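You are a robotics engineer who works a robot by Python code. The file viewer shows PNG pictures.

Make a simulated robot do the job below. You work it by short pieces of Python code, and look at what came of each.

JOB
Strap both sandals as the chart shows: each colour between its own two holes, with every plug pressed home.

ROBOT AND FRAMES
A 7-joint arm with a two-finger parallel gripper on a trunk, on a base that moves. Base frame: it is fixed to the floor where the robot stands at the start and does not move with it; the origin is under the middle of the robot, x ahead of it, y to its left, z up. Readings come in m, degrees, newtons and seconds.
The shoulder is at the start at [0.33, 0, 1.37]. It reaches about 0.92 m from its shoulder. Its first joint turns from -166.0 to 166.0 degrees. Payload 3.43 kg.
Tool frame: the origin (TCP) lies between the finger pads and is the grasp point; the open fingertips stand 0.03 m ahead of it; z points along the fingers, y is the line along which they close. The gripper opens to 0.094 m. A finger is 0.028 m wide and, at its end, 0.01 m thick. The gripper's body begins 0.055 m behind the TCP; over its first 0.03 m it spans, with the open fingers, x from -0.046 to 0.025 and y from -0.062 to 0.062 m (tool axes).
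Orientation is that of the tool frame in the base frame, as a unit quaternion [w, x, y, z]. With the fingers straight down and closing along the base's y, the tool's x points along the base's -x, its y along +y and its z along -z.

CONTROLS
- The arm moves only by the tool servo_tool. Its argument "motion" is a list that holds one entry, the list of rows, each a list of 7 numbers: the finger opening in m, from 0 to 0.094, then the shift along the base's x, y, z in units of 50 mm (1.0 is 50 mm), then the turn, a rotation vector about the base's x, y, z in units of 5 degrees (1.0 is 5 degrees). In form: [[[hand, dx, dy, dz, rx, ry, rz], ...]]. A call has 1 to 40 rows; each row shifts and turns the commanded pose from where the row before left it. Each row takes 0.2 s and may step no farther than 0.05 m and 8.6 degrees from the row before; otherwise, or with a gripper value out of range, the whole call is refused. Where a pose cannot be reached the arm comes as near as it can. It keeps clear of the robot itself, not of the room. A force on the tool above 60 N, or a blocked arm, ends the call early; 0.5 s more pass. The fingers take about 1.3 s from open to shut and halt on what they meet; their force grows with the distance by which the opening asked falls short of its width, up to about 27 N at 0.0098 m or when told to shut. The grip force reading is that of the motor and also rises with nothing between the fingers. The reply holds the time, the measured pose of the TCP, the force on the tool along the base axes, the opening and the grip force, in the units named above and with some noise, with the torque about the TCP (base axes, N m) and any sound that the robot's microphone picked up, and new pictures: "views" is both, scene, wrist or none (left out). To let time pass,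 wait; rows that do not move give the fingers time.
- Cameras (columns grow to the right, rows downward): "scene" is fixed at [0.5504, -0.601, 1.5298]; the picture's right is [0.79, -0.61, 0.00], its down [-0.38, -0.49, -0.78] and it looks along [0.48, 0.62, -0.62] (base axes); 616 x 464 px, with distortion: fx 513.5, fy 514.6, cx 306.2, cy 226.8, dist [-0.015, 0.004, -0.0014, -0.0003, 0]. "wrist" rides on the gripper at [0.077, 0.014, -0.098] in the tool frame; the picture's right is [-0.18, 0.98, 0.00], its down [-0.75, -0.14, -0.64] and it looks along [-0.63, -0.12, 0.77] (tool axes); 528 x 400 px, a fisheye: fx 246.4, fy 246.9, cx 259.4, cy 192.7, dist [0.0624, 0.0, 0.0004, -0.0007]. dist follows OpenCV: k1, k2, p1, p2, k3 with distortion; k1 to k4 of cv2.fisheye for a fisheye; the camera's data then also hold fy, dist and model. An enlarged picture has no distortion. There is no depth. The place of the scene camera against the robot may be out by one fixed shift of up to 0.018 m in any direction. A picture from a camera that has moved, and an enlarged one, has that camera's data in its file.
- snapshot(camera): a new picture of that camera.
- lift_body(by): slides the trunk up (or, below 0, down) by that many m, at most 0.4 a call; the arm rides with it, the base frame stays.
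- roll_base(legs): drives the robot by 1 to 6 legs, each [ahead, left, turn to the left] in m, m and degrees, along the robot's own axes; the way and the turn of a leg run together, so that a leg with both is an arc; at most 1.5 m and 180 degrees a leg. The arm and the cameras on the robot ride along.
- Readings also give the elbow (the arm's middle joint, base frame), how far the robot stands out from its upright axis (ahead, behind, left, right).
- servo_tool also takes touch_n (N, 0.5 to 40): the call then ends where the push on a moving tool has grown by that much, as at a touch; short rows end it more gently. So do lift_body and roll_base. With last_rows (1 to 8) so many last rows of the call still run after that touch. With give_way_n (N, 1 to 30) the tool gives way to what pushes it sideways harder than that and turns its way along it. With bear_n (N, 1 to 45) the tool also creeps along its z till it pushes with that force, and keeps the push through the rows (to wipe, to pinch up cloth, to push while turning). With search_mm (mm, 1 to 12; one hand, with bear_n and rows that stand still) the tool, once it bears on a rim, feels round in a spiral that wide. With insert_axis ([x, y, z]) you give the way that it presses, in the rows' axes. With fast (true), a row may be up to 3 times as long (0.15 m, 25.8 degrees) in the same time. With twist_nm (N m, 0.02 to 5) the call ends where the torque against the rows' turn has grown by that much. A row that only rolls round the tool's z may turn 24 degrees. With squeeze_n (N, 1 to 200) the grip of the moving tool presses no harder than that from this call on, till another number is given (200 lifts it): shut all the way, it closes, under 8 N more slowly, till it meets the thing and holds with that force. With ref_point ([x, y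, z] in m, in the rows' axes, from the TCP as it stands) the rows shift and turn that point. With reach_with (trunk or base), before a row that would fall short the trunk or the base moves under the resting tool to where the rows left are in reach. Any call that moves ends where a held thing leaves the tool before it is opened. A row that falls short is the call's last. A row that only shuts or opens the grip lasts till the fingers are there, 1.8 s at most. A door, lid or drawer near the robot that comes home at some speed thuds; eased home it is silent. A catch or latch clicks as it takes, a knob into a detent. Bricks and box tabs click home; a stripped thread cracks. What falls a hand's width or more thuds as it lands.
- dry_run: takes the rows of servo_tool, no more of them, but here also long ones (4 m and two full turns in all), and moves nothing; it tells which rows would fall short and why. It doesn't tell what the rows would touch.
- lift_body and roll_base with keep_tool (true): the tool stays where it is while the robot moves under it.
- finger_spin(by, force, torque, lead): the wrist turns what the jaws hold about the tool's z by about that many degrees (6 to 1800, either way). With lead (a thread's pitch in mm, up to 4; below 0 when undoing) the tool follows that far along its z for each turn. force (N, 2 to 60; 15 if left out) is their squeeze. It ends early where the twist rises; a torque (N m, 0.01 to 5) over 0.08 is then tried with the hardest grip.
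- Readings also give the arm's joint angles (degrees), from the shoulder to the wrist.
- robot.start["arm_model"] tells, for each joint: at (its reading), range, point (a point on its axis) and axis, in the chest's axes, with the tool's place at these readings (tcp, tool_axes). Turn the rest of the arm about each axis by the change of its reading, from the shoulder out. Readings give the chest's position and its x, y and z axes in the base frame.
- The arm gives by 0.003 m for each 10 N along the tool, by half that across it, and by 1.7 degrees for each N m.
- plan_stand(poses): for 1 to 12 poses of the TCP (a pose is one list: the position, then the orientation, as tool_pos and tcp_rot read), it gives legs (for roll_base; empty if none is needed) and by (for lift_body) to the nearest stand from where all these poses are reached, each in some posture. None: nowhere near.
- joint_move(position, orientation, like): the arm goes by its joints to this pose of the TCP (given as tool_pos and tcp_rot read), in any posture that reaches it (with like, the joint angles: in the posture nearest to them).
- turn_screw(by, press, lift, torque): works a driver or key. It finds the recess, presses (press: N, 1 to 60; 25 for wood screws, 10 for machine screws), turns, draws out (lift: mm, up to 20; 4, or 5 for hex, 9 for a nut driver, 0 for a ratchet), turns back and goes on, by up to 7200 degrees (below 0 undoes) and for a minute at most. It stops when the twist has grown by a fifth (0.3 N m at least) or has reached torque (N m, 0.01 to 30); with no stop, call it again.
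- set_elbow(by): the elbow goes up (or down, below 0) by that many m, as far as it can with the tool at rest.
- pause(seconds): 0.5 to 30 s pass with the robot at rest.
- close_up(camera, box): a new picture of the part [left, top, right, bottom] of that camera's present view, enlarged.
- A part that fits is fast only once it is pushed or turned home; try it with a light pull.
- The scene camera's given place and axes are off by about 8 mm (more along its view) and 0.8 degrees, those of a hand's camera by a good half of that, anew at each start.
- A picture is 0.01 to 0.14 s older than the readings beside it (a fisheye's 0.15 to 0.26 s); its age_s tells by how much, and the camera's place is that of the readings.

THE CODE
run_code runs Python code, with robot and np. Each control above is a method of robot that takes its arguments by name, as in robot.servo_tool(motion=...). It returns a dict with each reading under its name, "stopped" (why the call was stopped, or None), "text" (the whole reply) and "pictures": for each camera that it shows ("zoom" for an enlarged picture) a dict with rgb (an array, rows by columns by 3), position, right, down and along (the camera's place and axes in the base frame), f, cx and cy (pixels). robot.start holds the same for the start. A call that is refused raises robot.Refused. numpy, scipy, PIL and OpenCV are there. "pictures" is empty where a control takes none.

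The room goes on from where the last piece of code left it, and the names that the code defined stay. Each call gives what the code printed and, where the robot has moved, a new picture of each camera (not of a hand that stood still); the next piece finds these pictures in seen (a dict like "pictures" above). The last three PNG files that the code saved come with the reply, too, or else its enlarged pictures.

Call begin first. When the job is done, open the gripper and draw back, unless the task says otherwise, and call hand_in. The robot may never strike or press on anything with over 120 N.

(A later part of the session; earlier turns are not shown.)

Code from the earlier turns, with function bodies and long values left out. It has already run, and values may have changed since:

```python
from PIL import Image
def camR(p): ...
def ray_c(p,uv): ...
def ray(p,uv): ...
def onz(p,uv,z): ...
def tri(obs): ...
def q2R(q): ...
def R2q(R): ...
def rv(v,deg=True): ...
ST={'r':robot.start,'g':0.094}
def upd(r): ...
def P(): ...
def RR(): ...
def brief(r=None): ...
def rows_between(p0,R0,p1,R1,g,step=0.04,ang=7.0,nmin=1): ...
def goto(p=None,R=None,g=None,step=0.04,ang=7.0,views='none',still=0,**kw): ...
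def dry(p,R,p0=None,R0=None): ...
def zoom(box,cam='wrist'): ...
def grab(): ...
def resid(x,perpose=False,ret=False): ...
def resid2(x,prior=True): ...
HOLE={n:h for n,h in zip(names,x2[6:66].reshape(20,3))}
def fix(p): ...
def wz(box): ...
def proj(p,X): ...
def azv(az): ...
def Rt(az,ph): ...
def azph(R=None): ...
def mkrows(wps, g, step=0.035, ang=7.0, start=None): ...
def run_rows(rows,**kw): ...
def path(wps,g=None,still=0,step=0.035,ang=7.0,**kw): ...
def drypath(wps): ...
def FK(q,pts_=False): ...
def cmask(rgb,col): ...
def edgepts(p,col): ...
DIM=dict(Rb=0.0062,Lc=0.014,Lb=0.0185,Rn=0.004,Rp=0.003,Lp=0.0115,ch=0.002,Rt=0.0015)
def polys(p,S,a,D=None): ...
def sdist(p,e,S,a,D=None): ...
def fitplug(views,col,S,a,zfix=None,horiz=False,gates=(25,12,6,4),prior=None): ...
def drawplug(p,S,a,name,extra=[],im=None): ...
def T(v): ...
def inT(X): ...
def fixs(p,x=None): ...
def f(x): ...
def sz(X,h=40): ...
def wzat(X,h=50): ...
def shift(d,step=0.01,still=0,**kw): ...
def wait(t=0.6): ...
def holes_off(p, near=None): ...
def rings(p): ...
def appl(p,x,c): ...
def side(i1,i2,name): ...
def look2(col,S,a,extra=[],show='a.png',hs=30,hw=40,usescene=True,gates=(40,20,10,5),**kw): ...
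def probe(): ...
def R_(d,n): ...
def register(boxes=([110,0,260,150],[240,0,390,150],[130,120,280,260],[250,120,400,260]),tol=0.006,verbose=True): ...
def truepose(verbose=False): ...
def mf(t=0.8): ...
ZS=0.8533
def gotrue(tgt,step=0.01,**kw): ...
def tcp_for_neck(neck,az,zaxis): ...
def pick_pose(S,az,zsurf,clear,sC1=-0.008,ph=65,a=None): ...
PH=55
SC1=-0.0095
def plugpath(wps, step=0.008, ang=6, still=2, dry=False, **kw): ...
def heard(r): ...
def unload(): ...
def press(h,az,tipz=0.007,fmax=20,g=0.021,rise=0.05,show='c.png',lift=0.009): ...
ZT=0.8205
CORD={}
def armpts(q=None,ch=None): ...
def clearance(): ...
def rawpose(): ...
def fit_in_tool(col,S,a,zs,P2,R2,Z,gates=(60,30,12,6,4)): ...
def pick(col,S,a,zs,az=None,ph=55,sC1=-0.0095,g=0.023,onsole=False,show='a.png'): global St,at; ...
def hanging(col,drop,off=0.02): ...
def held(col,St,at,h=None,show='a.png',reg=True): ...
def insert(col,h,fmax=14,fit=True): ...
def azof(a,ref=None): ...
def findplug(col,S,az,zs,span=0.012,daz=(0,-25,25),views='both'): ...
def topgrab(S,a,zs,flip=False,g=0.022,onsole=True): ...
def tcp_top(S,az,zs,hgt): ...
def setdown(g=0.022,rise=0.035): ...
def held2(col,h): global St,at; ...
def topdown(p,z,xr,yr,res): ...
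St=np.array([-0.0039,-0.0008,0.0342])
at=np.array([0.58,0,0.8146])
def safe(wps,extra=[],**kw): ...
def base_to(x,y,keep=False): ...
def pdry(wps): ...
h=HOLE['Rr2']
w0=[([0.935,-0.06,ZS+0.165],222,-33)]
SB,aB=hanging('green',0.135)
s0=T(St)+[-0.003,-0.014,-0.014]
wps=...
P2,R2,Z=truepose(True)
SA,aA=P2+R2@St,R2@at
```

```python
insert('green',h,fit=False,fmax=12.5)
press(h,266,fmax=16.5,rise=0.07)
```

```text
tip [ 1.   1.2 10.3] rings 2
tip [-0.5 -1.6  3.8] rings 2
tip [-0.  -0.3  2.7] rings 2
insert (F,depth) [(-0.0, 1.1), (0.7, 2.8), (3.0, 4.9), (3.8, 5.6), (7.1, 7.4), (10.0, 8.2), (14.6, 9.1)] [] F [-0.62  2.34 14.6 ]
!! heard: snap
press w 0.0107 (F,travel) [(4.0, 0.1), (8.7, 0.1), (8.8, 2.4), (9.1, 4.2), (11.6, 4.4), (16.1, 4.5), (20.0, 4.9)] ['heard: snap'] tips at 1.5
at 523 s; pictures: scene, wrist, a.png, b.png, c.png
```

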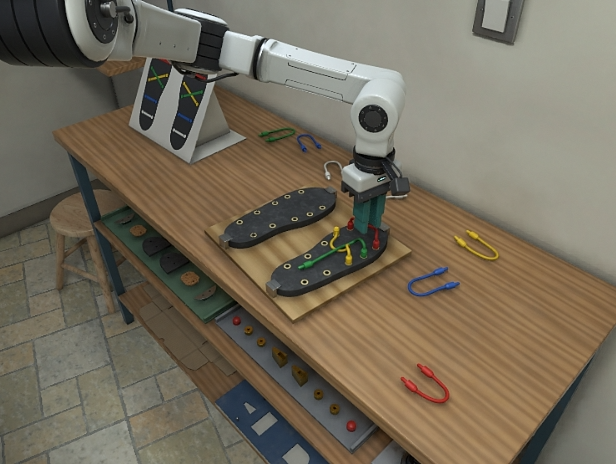

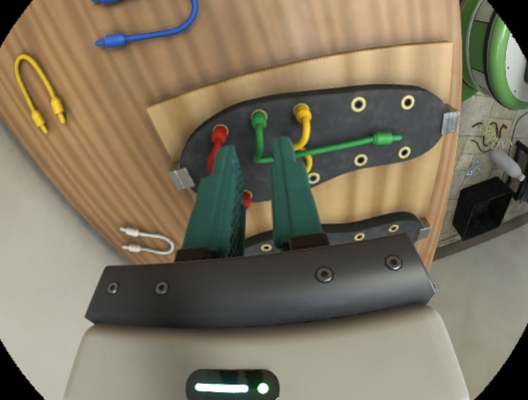

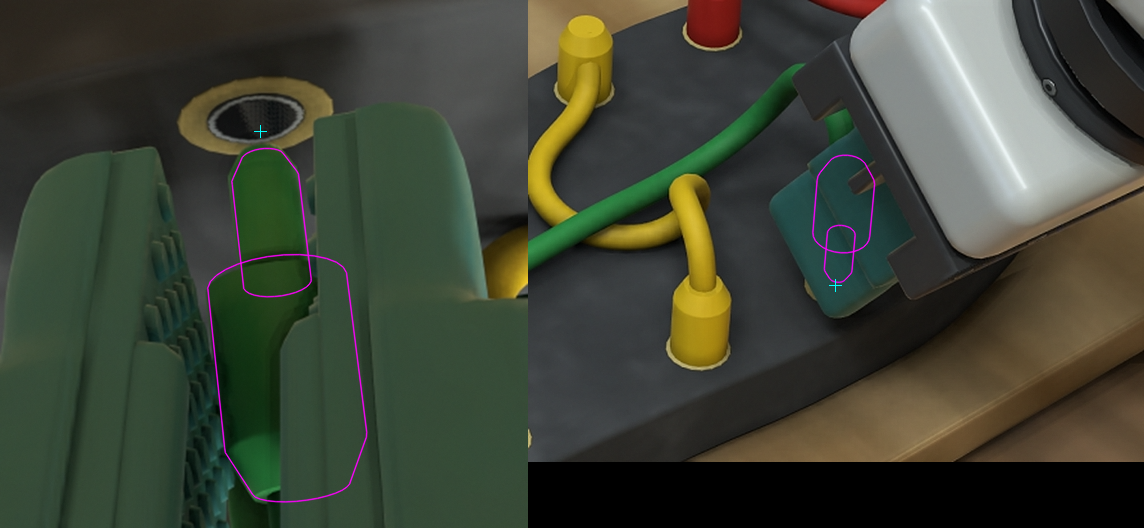

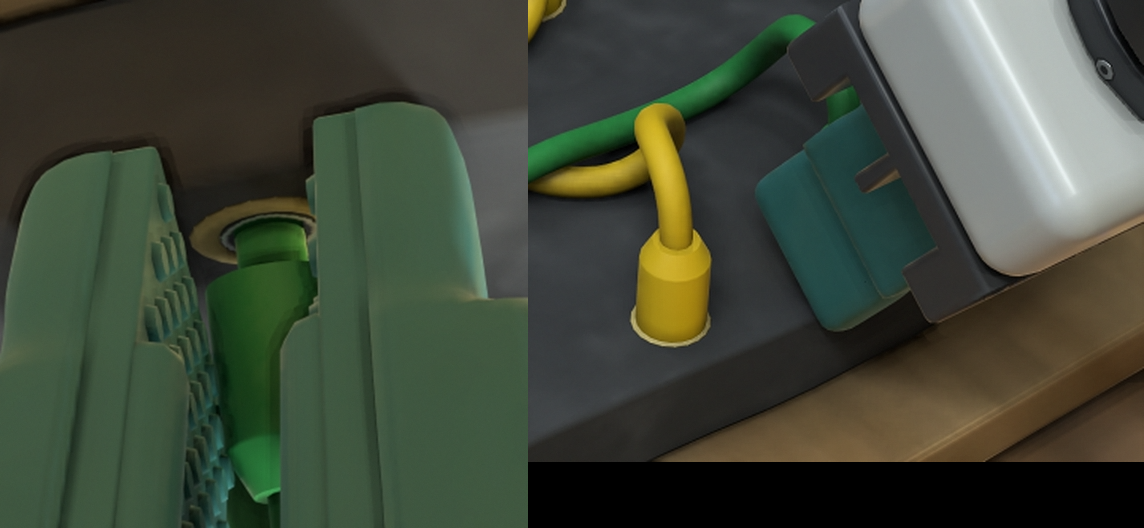

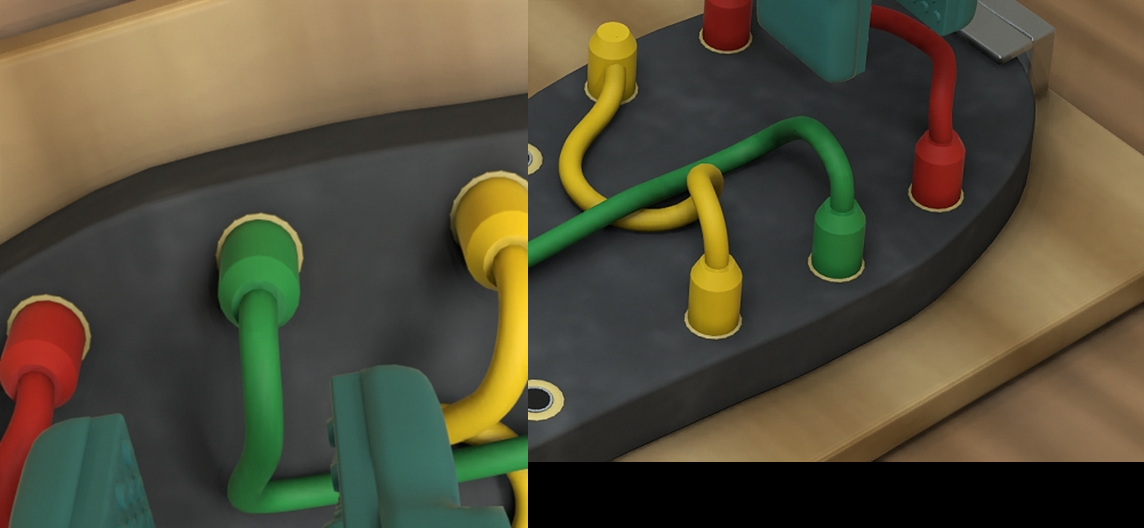

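```python
safe([([1.0,-0.06,0.97],200,0),([0.975,-0.052,0.93],173,0)],g=0.035,still=2); wait(0.5)
SB,aB=findplug('green',[0.965,-0.052,0.8593],173,ZS)
az=azof(aB); pB=pick_pose(SB,az,ZS,0.0,SC1,PH,aB)
safe([(pB+[0,0,0.06],az,20),(pB+[0,0,0.04],az,PH)],[(pB,az,PH)],g=0.023,still=1); brief(); clearance()
pick('green',SB,aB,ZS,onsole=True,show='b.png'); brief()
Image.fromarray(sz([1.04,-0.06,0.87],50)['rgb']).save('c.png')
```

```text
7 every row is in reach
plug [ 0.9724 -0.0563  0.8593] 171.2 (712, 0.9620512251910377)
6 every row is in reach
t 528.8 pos [0.9983, -0.0621, 0.9219] q [-0.462, 0.068, 0.883, 0.036] F [0.6, 0.2, 0.4] w 0.0227 gf 0.1 J [-31.4, 68.9, 122.4, 64.6, -109.5, -101.4, -26.6] stop None
axis clearances: chart 0.367 wall 0.225 table 0.179 elbow [0.97 0.11 1.22] wrist [ 1.17 -0.09  1.04]
hover fit [ 0.9733 -0.0563  0.8593] moved [ 0.9 -0.   0. ] 172.0 (450, 1.1315772879666528)
STOPPED stopped in row 9: the force on the tool changed by as much as was asked; the commanded pose now lies on the row's line, as far along as the tool got
C1 height at touch -0.5 True
touch fit s(C1) -10.1 lateral -0.2 (556, 0.7602818334764658)
grip 0.0104 [-0.0029 -0.0005  0.0345] [0.576  0.     0.8175]
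t 537.5 pos [0.9985, -0.0624, 0.8821] q [-0.46, 0.062, 0.885, 0.032] F [-1.2, 0.3, 0.8] w 0.0104 gf 26.9 J [-29.4, 64.6, 122.5, 57.3, -107.3, -100.1, -23.0] stop None
at 538 s; pictures: scene, wrist, a.png, b.png, c.png
```

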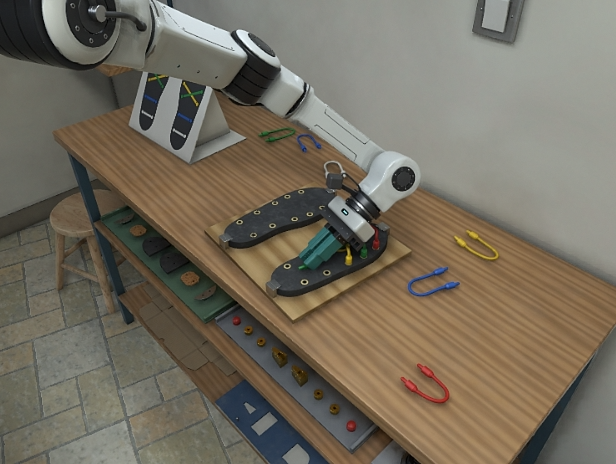

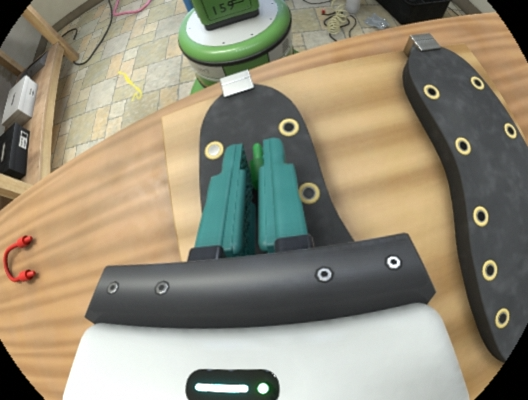

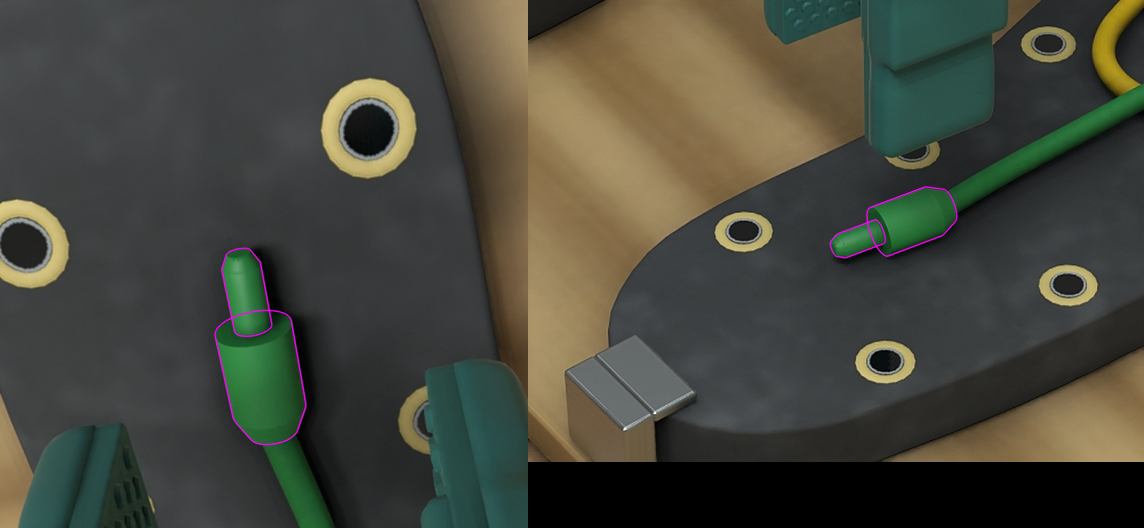

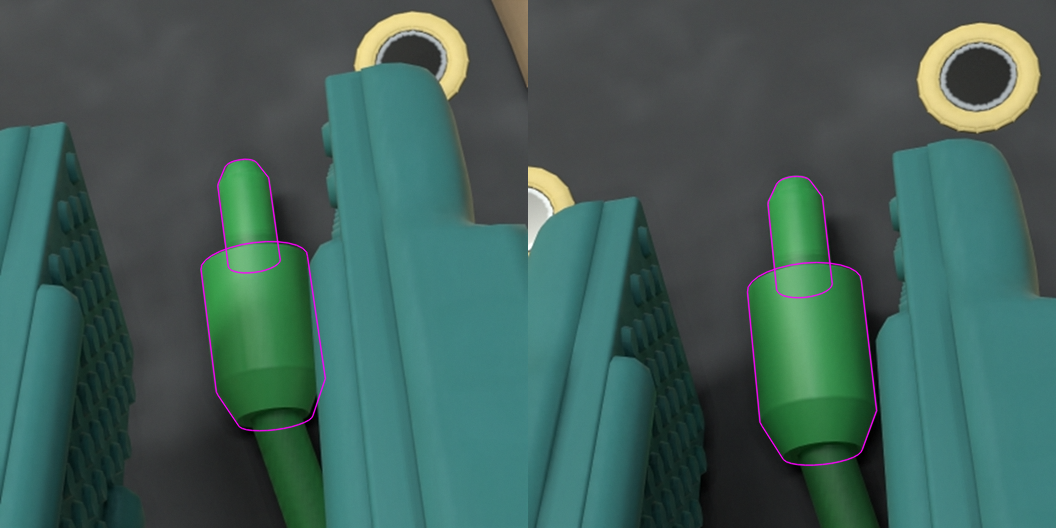

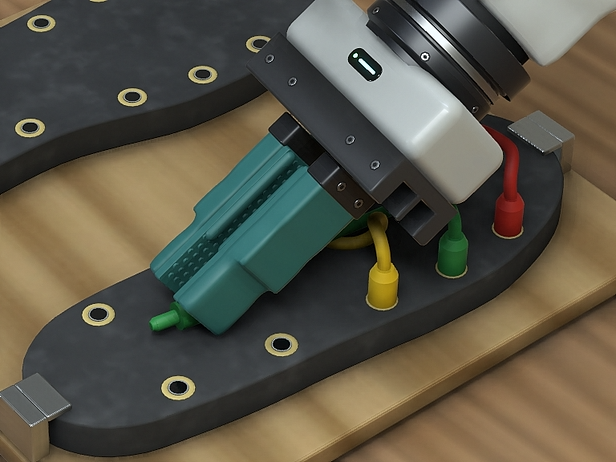

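```python
h=HOLE['Rl3']
wps=[(T(St)+[0.003,0,0.03],172,55),([1.01,-0.04,ZS+0.09],140,30),([1.07,-0.015,ZS+0.11],100,-10),([1.065,-0.015,ZS+0.07],100,-35)]
pdry(wps+[(h,100,-35)]); plugpath(wps); print(mf())
Image.fromarray(sz([1.06,-0.05,0.89],45)['rgb']).save('b.png')
plugpath([(h+[0.003,0,0.04],100,-35),(h+[0,0,0.022],100,-35)]); wait(0.5); brief()
P2,R2,Z=truepose(True); SA,aA=P2+R2@St,R2@at; print((SA+aA*DIM['Lp']-h)*1000)
side(drawplug(Z,SA,aA,None,[h]),drawplug(sz([1.05,-0.05,0.87],36),SA,aA,None,[h]),'c.png')
```

```text
12 every row is in reach
[ 0.    0.41 -0.43]
t 547.2 pos [1.0446, -0.0021, 0.9023] q [0.232, 0.612, 0.731, -0.193] F [0.1, 0.2, 0.4] w 0.0101 gf 26.8 J [-80.6, 60.7, 116.8, 93.0, -92.9, -51.9, 72.4] stop None
reg ['Rl3', 'Rl4'] [-0.01  0.11  0.04 -0.08  0.09  0.45] rms 0.02
[ 0.9579 -1.4064 10.9219]
at 547 s; pictures: scene, wrist, b.png, c.png
```

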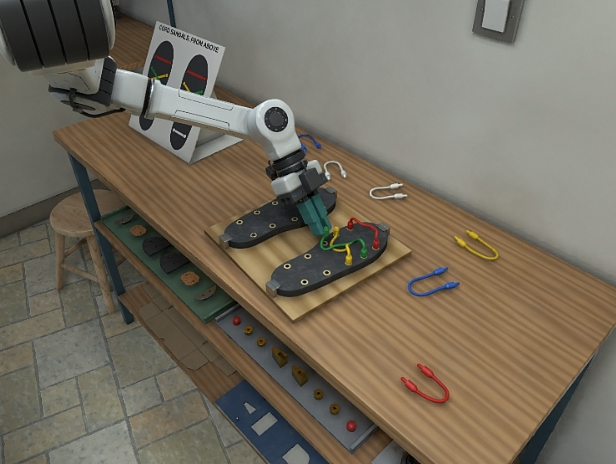

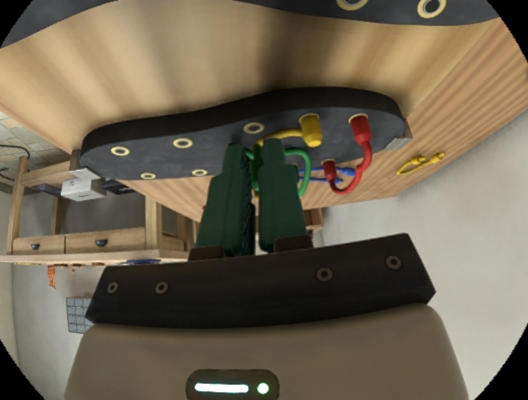

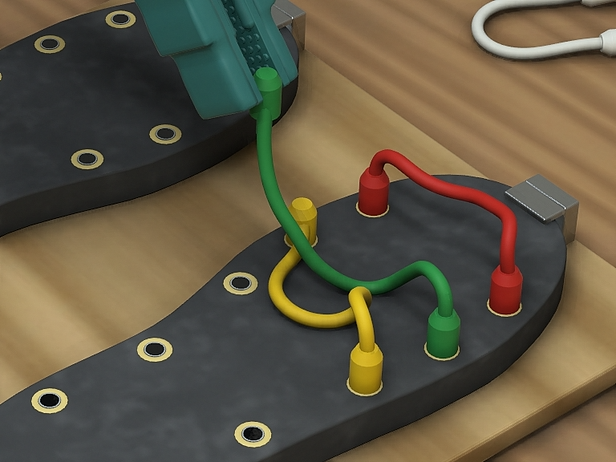

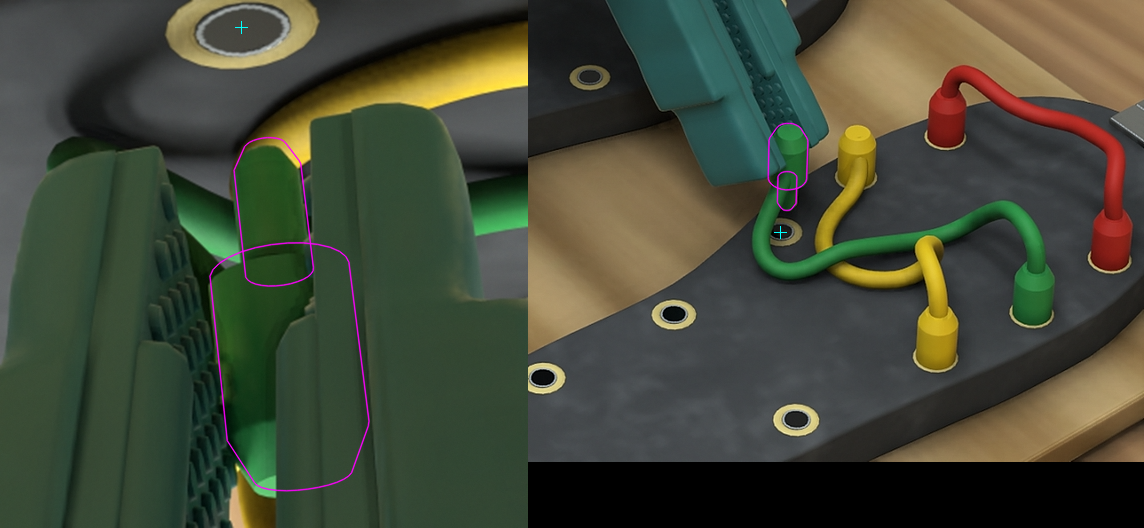

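```python
St=St-at*0.0007
insert('green',h,fit=False,fmax=12.5)
press(h,100,tipz=0.008,fmax=16.5,rise=0.07)
```

```text
tip [ 1.  -1.4 11.6] rings 2
tip [-0.5 -0.1  2.5] rings 2
insert (F,depth) [(1.1, 0.6), (3.3, 3.1), (3.2, 4.3), (4.5, 5.7), (8.3, 6.9), (10.5, 7.0), (10.7, 9.5), (13.9, 9.5)] [] F [-2.2  -0.27 13.89]
!! heard: snap
press w 0.0105 (F,travel) [(5.6, -0.1), (9.6, 0.8), (11.3, 2.0), (16.4, 2.1), (18.5, 2.0)] ['heard: snap'] tips at 5.9
at 578 s; pictures: scene, wrist, a.png, b.png, c.png
```

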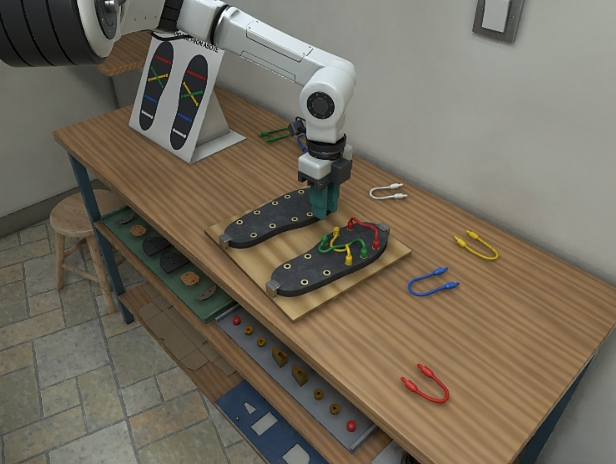

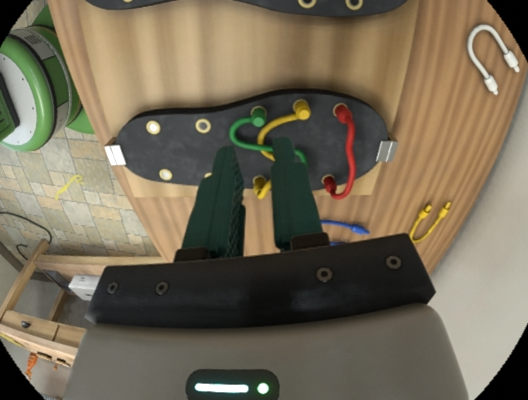

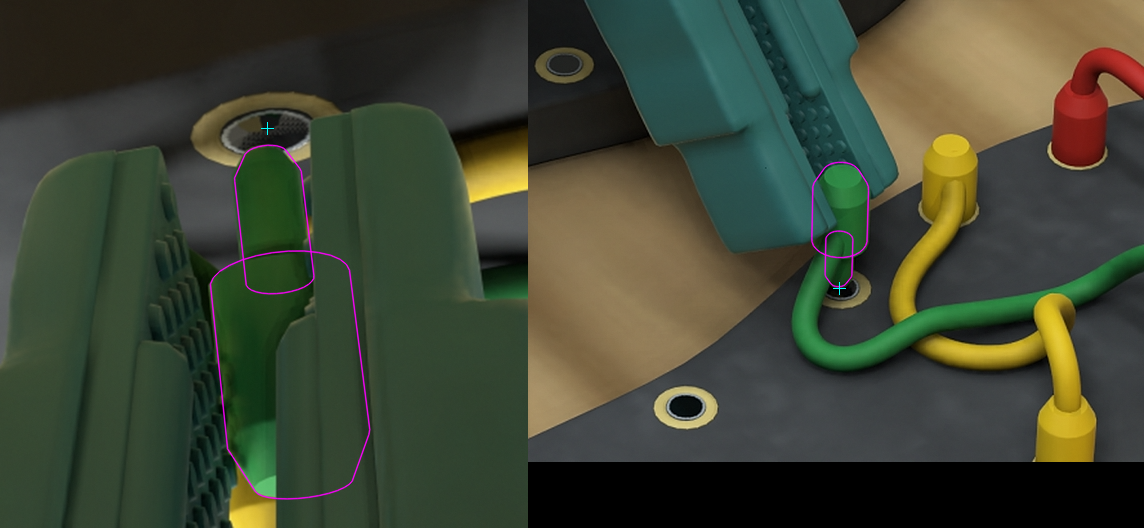

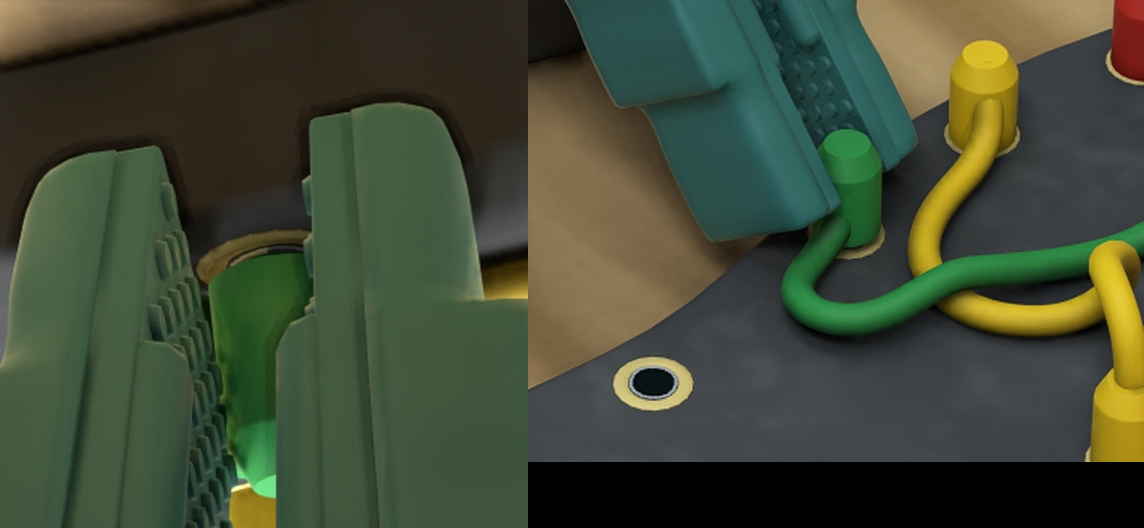

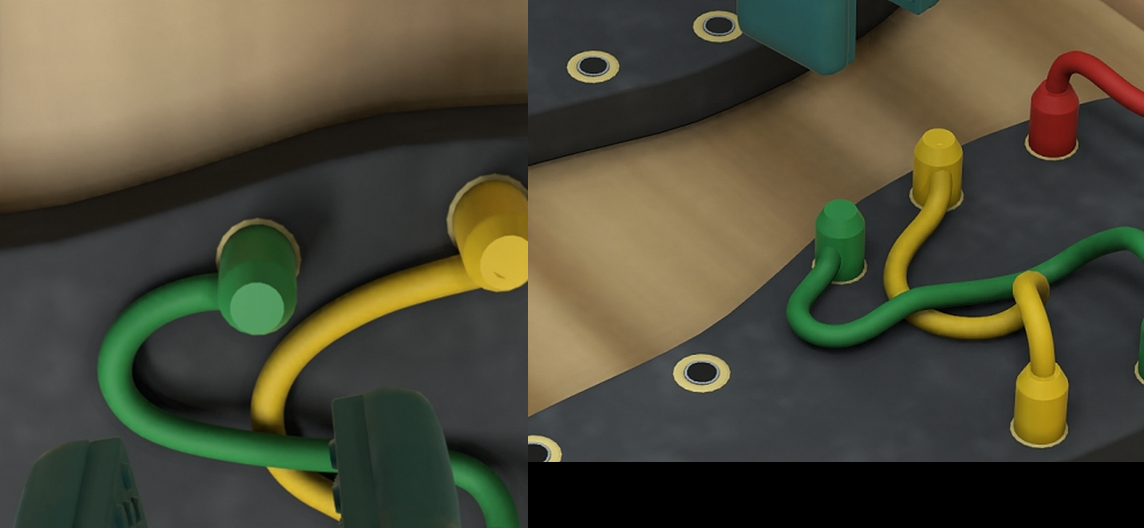

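```python
SA,aA=CORD['B1'][1]; az=-18
pA=pick_pose(SA,az,ZT,0.04,SC1,PH,aA)
safe([([1.08,-0.1,1.0],60,0),([1.14,-0.22,0.98],az,20),(pA+[0,0,0.03],az,PH)],[(pA-[0,0,0.04],az,PH)],g=0.023,still=2); brief(); clearance()
pick('blue',SA,aA,ZT)
shift([0,0,0.03],0.008); wait(0.5)
S_,a_,St2,at2,q=held('blue',St,at,None,show='b.png',reg=False); print(St2,at2,q); brief()
```

```text
13 every row is in reach
t 583.4 pos [1.1613, -0.2329, 0.9199] q [0.069, 0.876, -0.141, 0.455] F [0.7, 0.0, -1.2] w 0.0231 gf 0.1 J [-28.4, 69.4, 119.3, 103.7, -0.4, -60.9, 83.9] stop None
axis clearances: chart 0.383 wall 0.334 table 0.175 elbow [0.98 0.1  1.22] wrist [ 1.   -0.18  1.04]
hover fit [ 1.1842 -0.2435  0.8265] moved [-1.8 -2.2 -0. ] -18.3 (420, 1.3574207066833457)
STOPPED stopped in row 9: the force on the tool changed by as much as was asked; the commanded pose now lies on the row's line, as far along as the tool got
C1 height at touch -1.8 True
touch fit s(C1) -9.3 lateral -0.2 (496, 1.485370012207402)
grip 0.01 [-0.0036 -0.0005  0.0342] [0.5661 0.     0.8243]
[-0.0039 -0.0005  0.0346] [ 0.5654 -0.0557  0.8229] (458, 2.1623626421498225)
t 594.4 pos [1.1607, -0.2338, 0.8789] q [0.074, 0.876, -0.143, 0.454] F [-0.2, -0.1, -0.8] w 0.01 gf 27.5 J [-27.5, 65.4, 121.0, 98.2, 3.8, -57.6, 82.1] stop None
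at 594 s; pictures: scene, wrist, a.png, b.png
```

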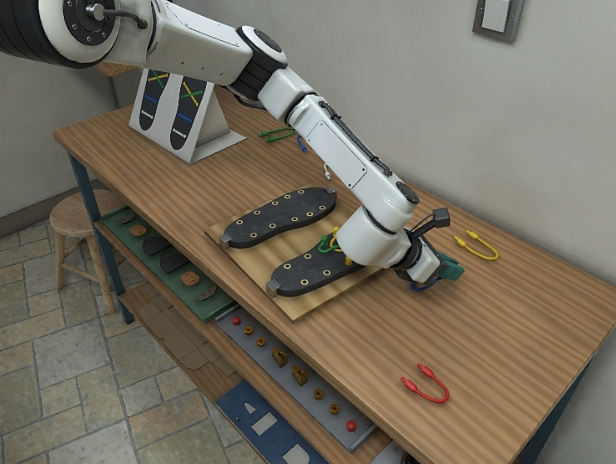

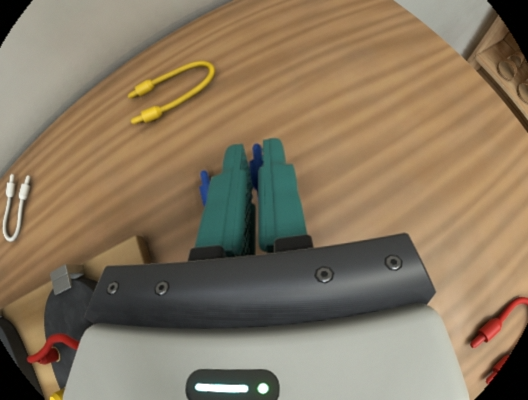

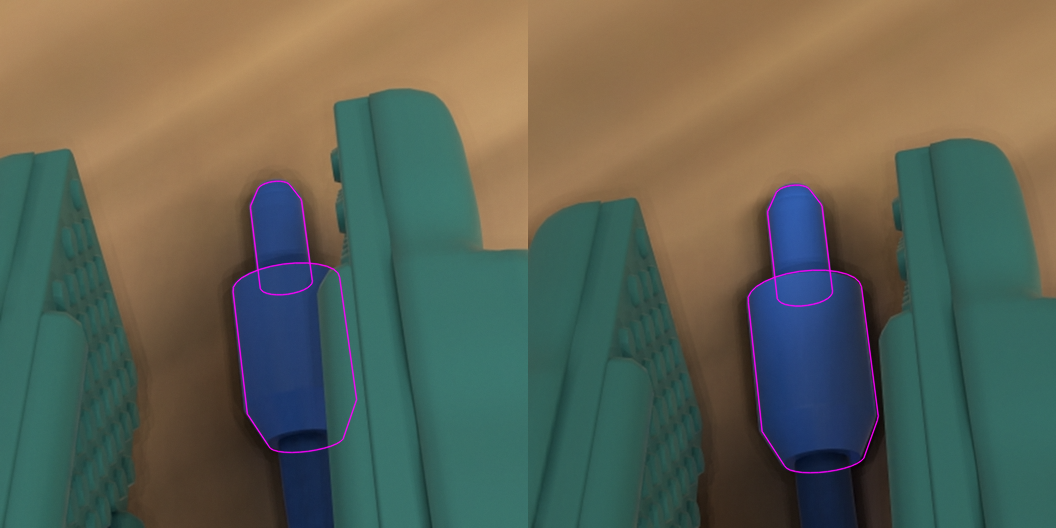

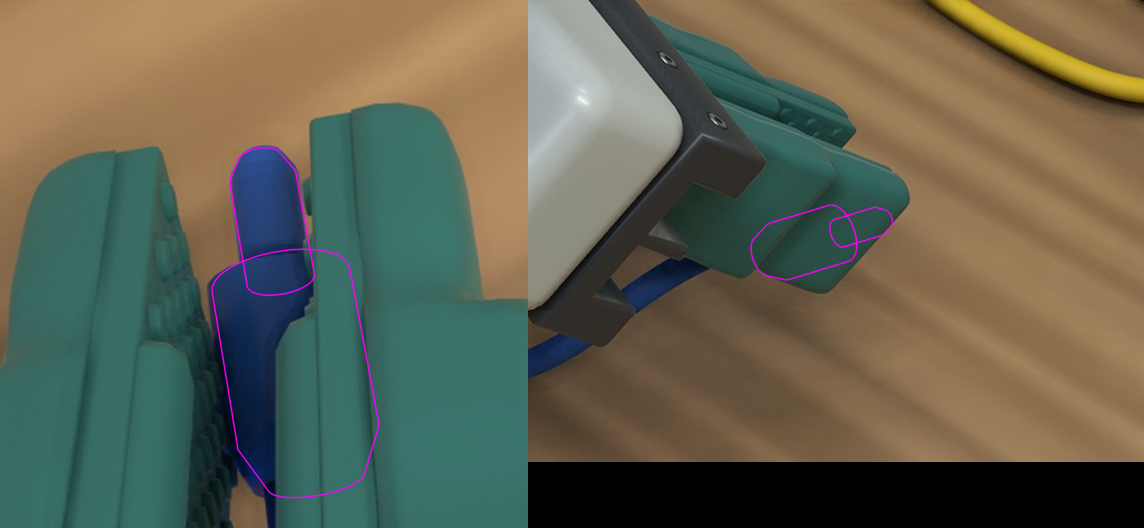

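```python
StN=np.array([-0.0039,-0.0008,0.0342]); atN=np.array([0.58,0,0.8146])
St,at=StN.copy(),atN.copy()
h=HOLE['Rr4']
wps=[(P()+[0,0,0.15],-18,50),([1.1,-0.22,1.04],60,0),([1.0,-0.17,1.04],170,-10),([0.91,-0.08,1.01],222,-33)]
safe(wps,[(h+[-0.01,-0.02,0.03],262,-35)],still=3); brief(); wait(2)
SB,aB=hanging('blue',0.085); print(SB+aB*DIM['Lp']-[0,0,ZS])
```

```text
25 every row is in reach
t 604.4 pos [0.9103, -0.0813, 1.0129] q [0.263, -0.345, 0.895, 0.101] F [0.0, -0.3, -0.6] w 0.0101 gf 27.1 J [-35.9, 72.1, 118.6, 140.1, -40.6, -115.4, -148.9] stop None
hang offset [  21.5   14.1 -118.9] [ 0.0016 -0.005  -1.    ] (414, 0.7552990756717218)
[ 0.9486 -0.0534  0.0024]
at 606 s; pictures: scene, wrist, a.png
```

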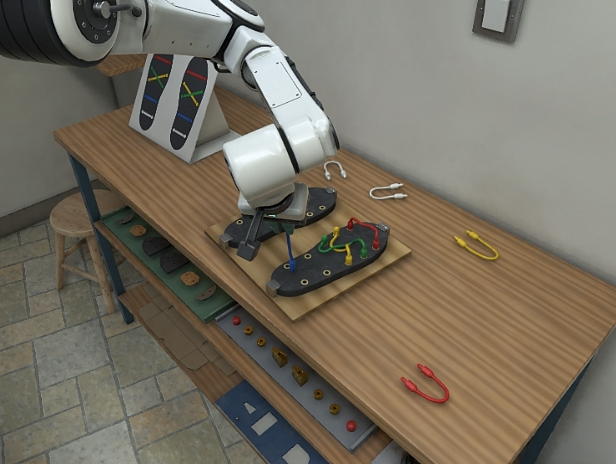

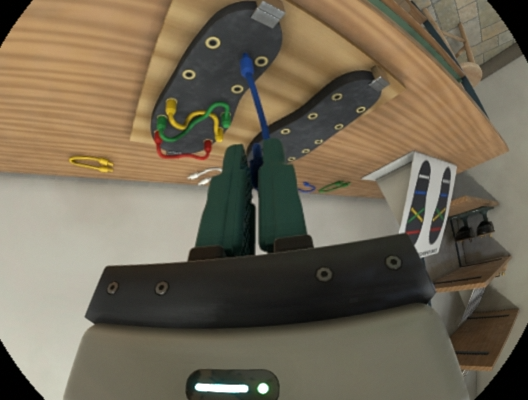

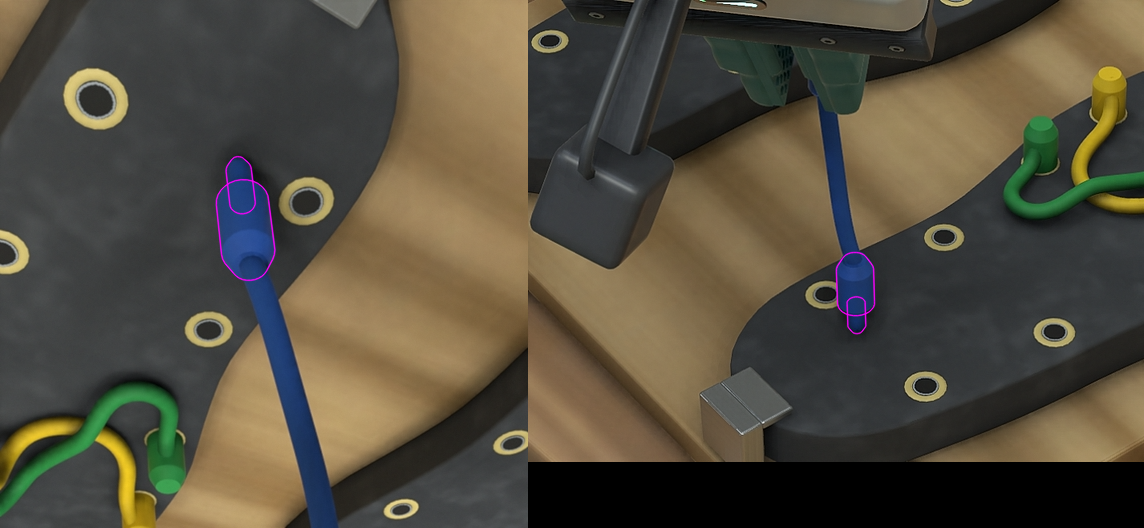

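```python
s0=T(St)+[-0.024,0.011,0]
plugpath([(T(St)+[0,0,0.012],222,-30),(s0+[0,0,0.012],215,-30)],still=5)
u=azv(-25)
wps=[(s0-[0,0,0.002],215,-30),(s0+u*0.014-[0,0,0.006],218,-32),(s0+u*0.03-[0,0,0.016],225,-35),(s0+u*0.06-[0,0,0.04],238,-35),(h+[-0.002,-0.004,0.05],255,-35)]
pdry(wps+[(h,262,-35)])
plugpath(wps,step=0.006); wait(0.6)
Image.fromarray(sz([0.97,-0.06,0.88],45)['rgb']).save('a.png')
plugpath([(h+[0,0,0.022],262,-35)],step=0.005); wait(0.6); brief()
P2,R2,Z=truepose(True); SA,aA=P2+R2@St,R2@at; print((SA+aA*DIM['Lp']-h)*1000)
side(drawplug(Z,SA,aA,None,[h]),sz([0.97,-0.06,0.87],45)['rgb'],'b.png')
```

```text
7 every row is in reach
t 617.5 pos [0.9963, -0.1153, 0.8995] q [0.227, -0.626, 0.718, 0.201] F [0.1, 0.3, 0.4] w 0.0103 gf 27.3 J [-26.0, 63.3, 113.7, 98.3, -49.9, -107.3, -165.1] stop None
reg ['Rr4', 'Rr5'] [ 0.01  0.33 -0.06  1.18  0.26  0.93] rms 0.033
[ 1.0013 -1.5732 10.6918]
at 618 s; pictures: scene, wrist, a.png, b.png
```

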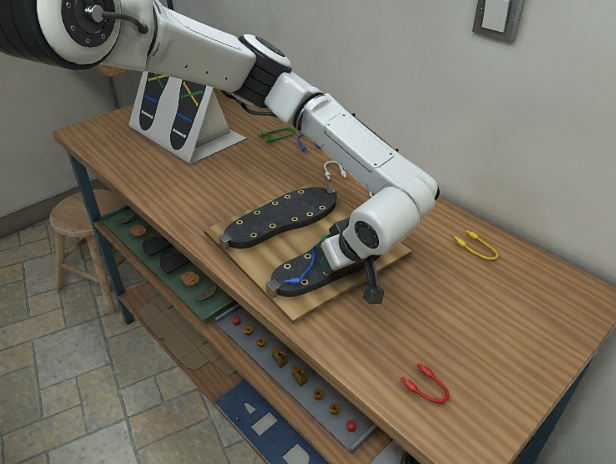

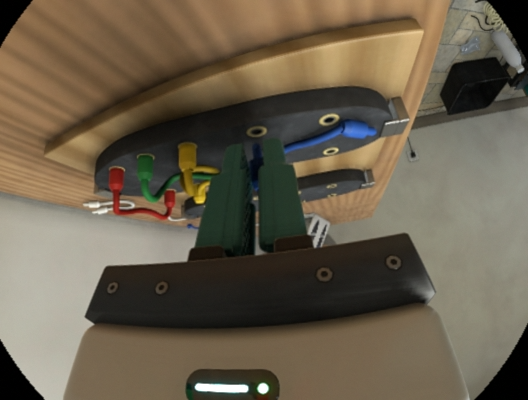

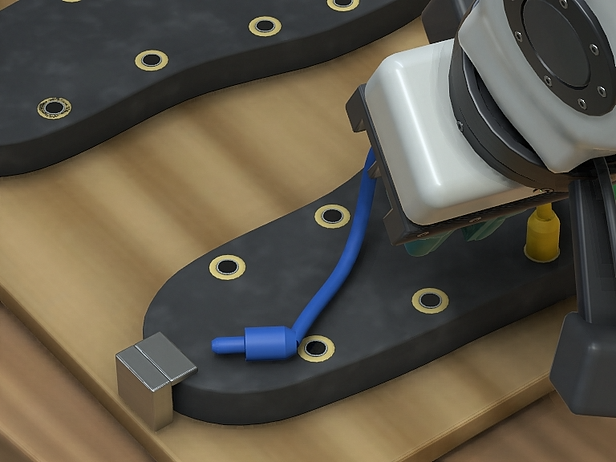

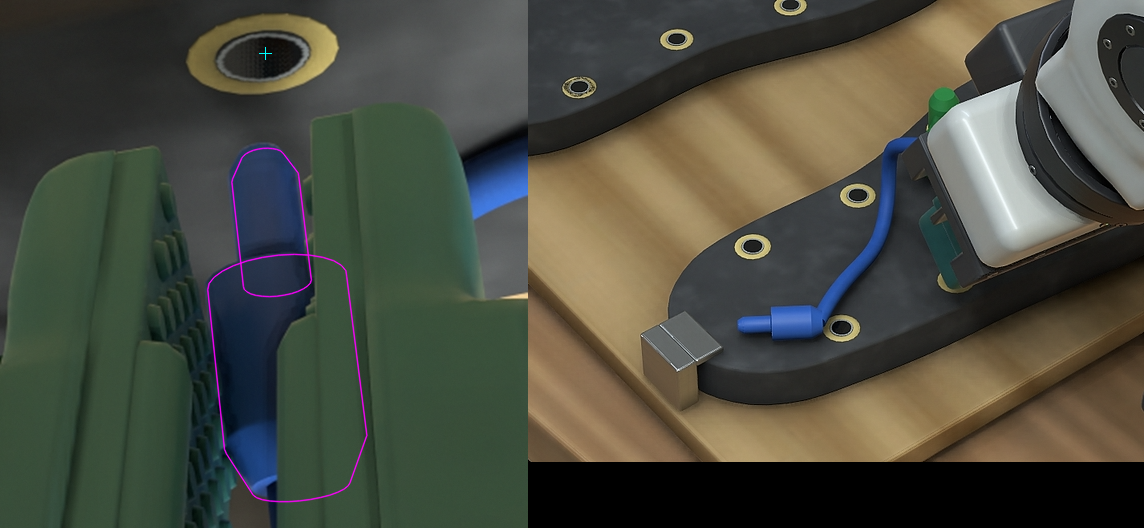

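```python
insert('blue',h,fit=False,fmax=12.5)
press(h,262,tipz=0.008,fmax=16.5,rise=0.07)
safe([([0.96,-0.07,0.97],200,0),([0.94,-0.07,0.93],150,0)],g=0.035,still=2); wait(0.5)
SB,aB=findplug('blue',[0.935,-0.066,0.8593],142,ZS)
Image.fromarray(wzat([0.97,-0.06,0.86],90)['rgb']).save('b.png')
```

```text
tip [ 1.  -1.7 10.7] rings 2
tip [0.1 0.7 3.6] rings 1
insert (F,depth) [(1.7, 1.3), (2.8, 3.4), (5.2, 4.8), (6.1, 7.7), (11.1, 7.5), (10.7, 9.4), (16.0, 9.7)] [] F [ 1.19  0.46 16.03]
!! heard: snap
press w 0.0105 (F,travel) [(3.4, -0.1), (8.2, -0.0), (9.6, 0.7), (9.6, 2.7), (16.4, 2.8), (19.4, 3.4)] ['heard: snap'] tips at 4.2
9 every row is in reach
plug [ 0.9288 -0.0727  0.8593] 148.0 (734, 0.8656343162888603)
at 654 s; pictures: scene, wrist, c.png, a.png, b.png
```

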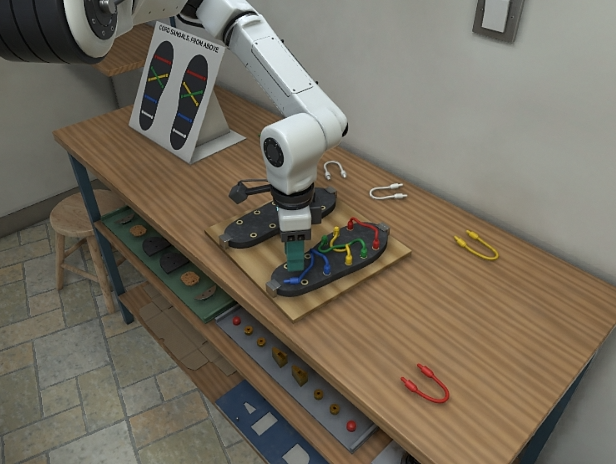

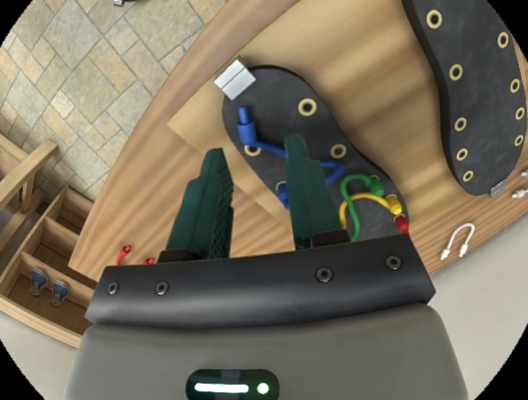

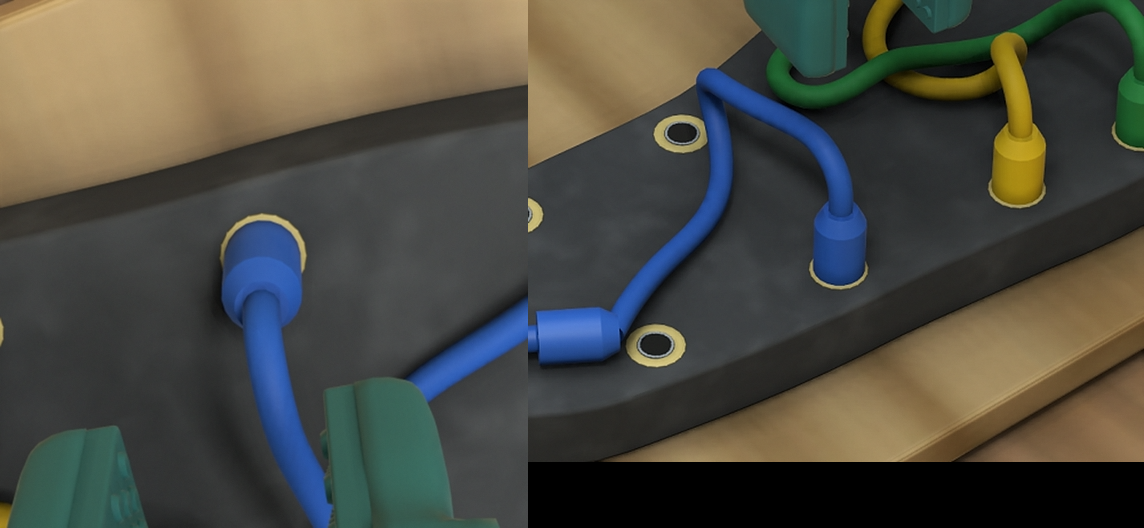

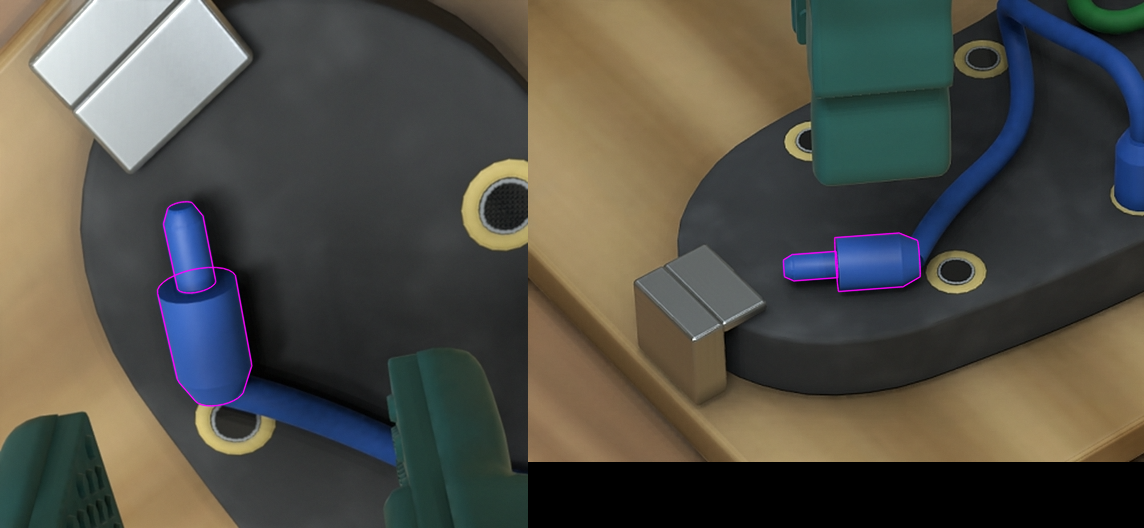

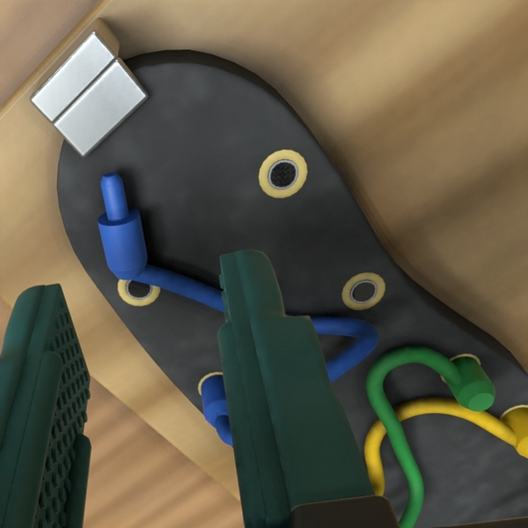

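```python
x,c=register(); Zc=appl(wzat([0.935,-0.066,0.8593],50),x,c)
print('clip',onz(Zc,[(127,172),(252,57),(32,65)],0.8565))
az=azof(aB); 
for sy in (1,-1): print([ (SB+aB*s+azv(az+90)*sy*w)[:2].round(4) for s in (0.015,) for w in (0.006,0.02)])
```

```text
reg ['Rl4', 'Rl5'] [-0.   -0.02 -0.13  0.77 -0.49  0.59] rms 0.02
clip [[ 0.9113 -0.0697  0.8565]
 [ 0.9117 -0.0465  0.8565]
 [ 0.8931 -0.0692  0.8565]]
[array([ 0.9129, -0.0699]), array([ 0.9055, -0.0818])]
[array([ 0.9193, -0.0597]), array([ 0.9267, -0.0478])]
at 654 s; pictures: 1976_zoom.png, 1977_zoom.png, 1978_zoom.png
```

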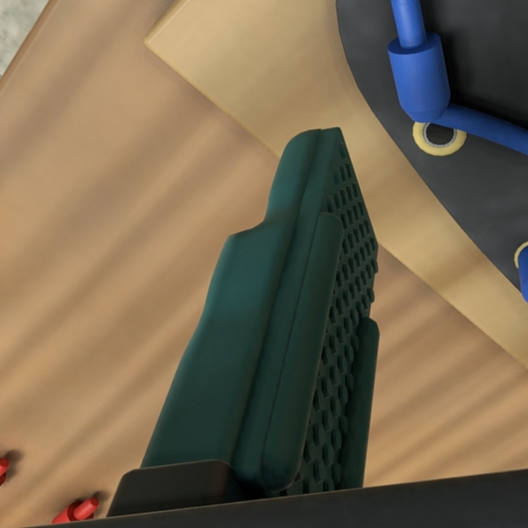

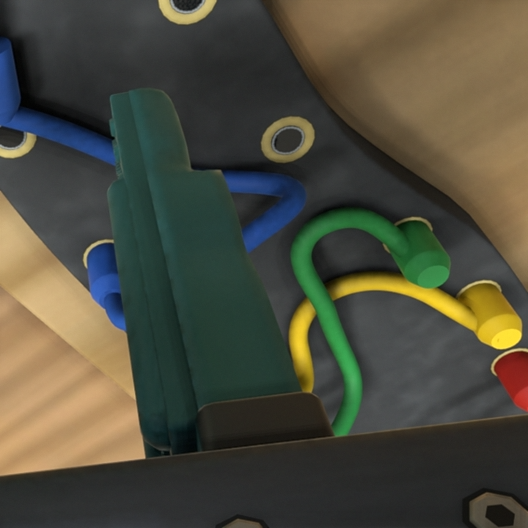

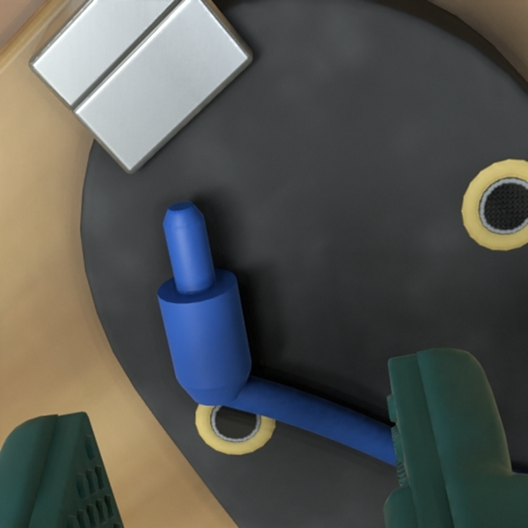

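```python
def topgrab(S,a,zs,flip=False,g=0.022,onsole=True,so=0.003,tip=0.0012):
    ST['so']=so; ST['tip']=tip
    az=azof(-a if flip else a); tg=np.array(S)+a*so; tg[2]=zs+0.03+tip
    path([([tg[0],tg[1],max(P()[2],tg[2]+0.03)],az,0),(tg+[0,0,0.018],az,0)],g=g,still=2,step=0.015); wait(0.5)
    if onsole: gotrue(tg+[0,0,0.014]); wait(0.5); r=gotrue(tg,0.002,touch_n=3)
    else: r=shift(tg-P(),0.002,touch_n=3)
    if r['stopped']: print('top grasp touched at tips',round((P()[2]-0.03-zs)*1000,1)); shift([0,0,0.0007])
    ST['g']=0; run_rows(R_([0,0,0],3)); wait(0.5); print('top grip',ST['r']['gripper_width'])
    if not 0.009<ST['r']['gripper_width']<0.0128: raise RuntimeError('grip width')
def tcp_top(S,az,zs,hgt):
    p=np.array([S[0],S[1],0.])+azv(az)*ST['so']; p[2]=zs+0.03+ST['tip']+hgt; return p
topgrab(SB,aB,ZS,so=0.0,tip=0.003,g=0.021)
path([(P()+[0,0,0.008],148,0),(tcp_top([0.93,-0.04],168,ZS,0.008),168,0),(tcp_top([0.935,-0.043],168,ZS,0.005),168,0)],step=0.006,ang=5,still=2); print(mf())
setdown()
SB,aB=findplug('blue',[0.935,-0.043,0.8593],168,ZS)
Image.fromarray(sz([0.98,-0.06,0.87],38)['rgb']).save('c.png')
```

```text
top grip 0.0108
[-0.03  0.13  0.01]
STOPPED stopped in row 8: the force on the tool changed by as much as was asked; the commanded pose now lies on the row's line, as far along as the tool got
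plug [ 0.9338 -0.0532  0.8603] 174.9 (728, 1.20635110509907)
at 673 s; pictures: scene, wrist, a.png, c.png
```

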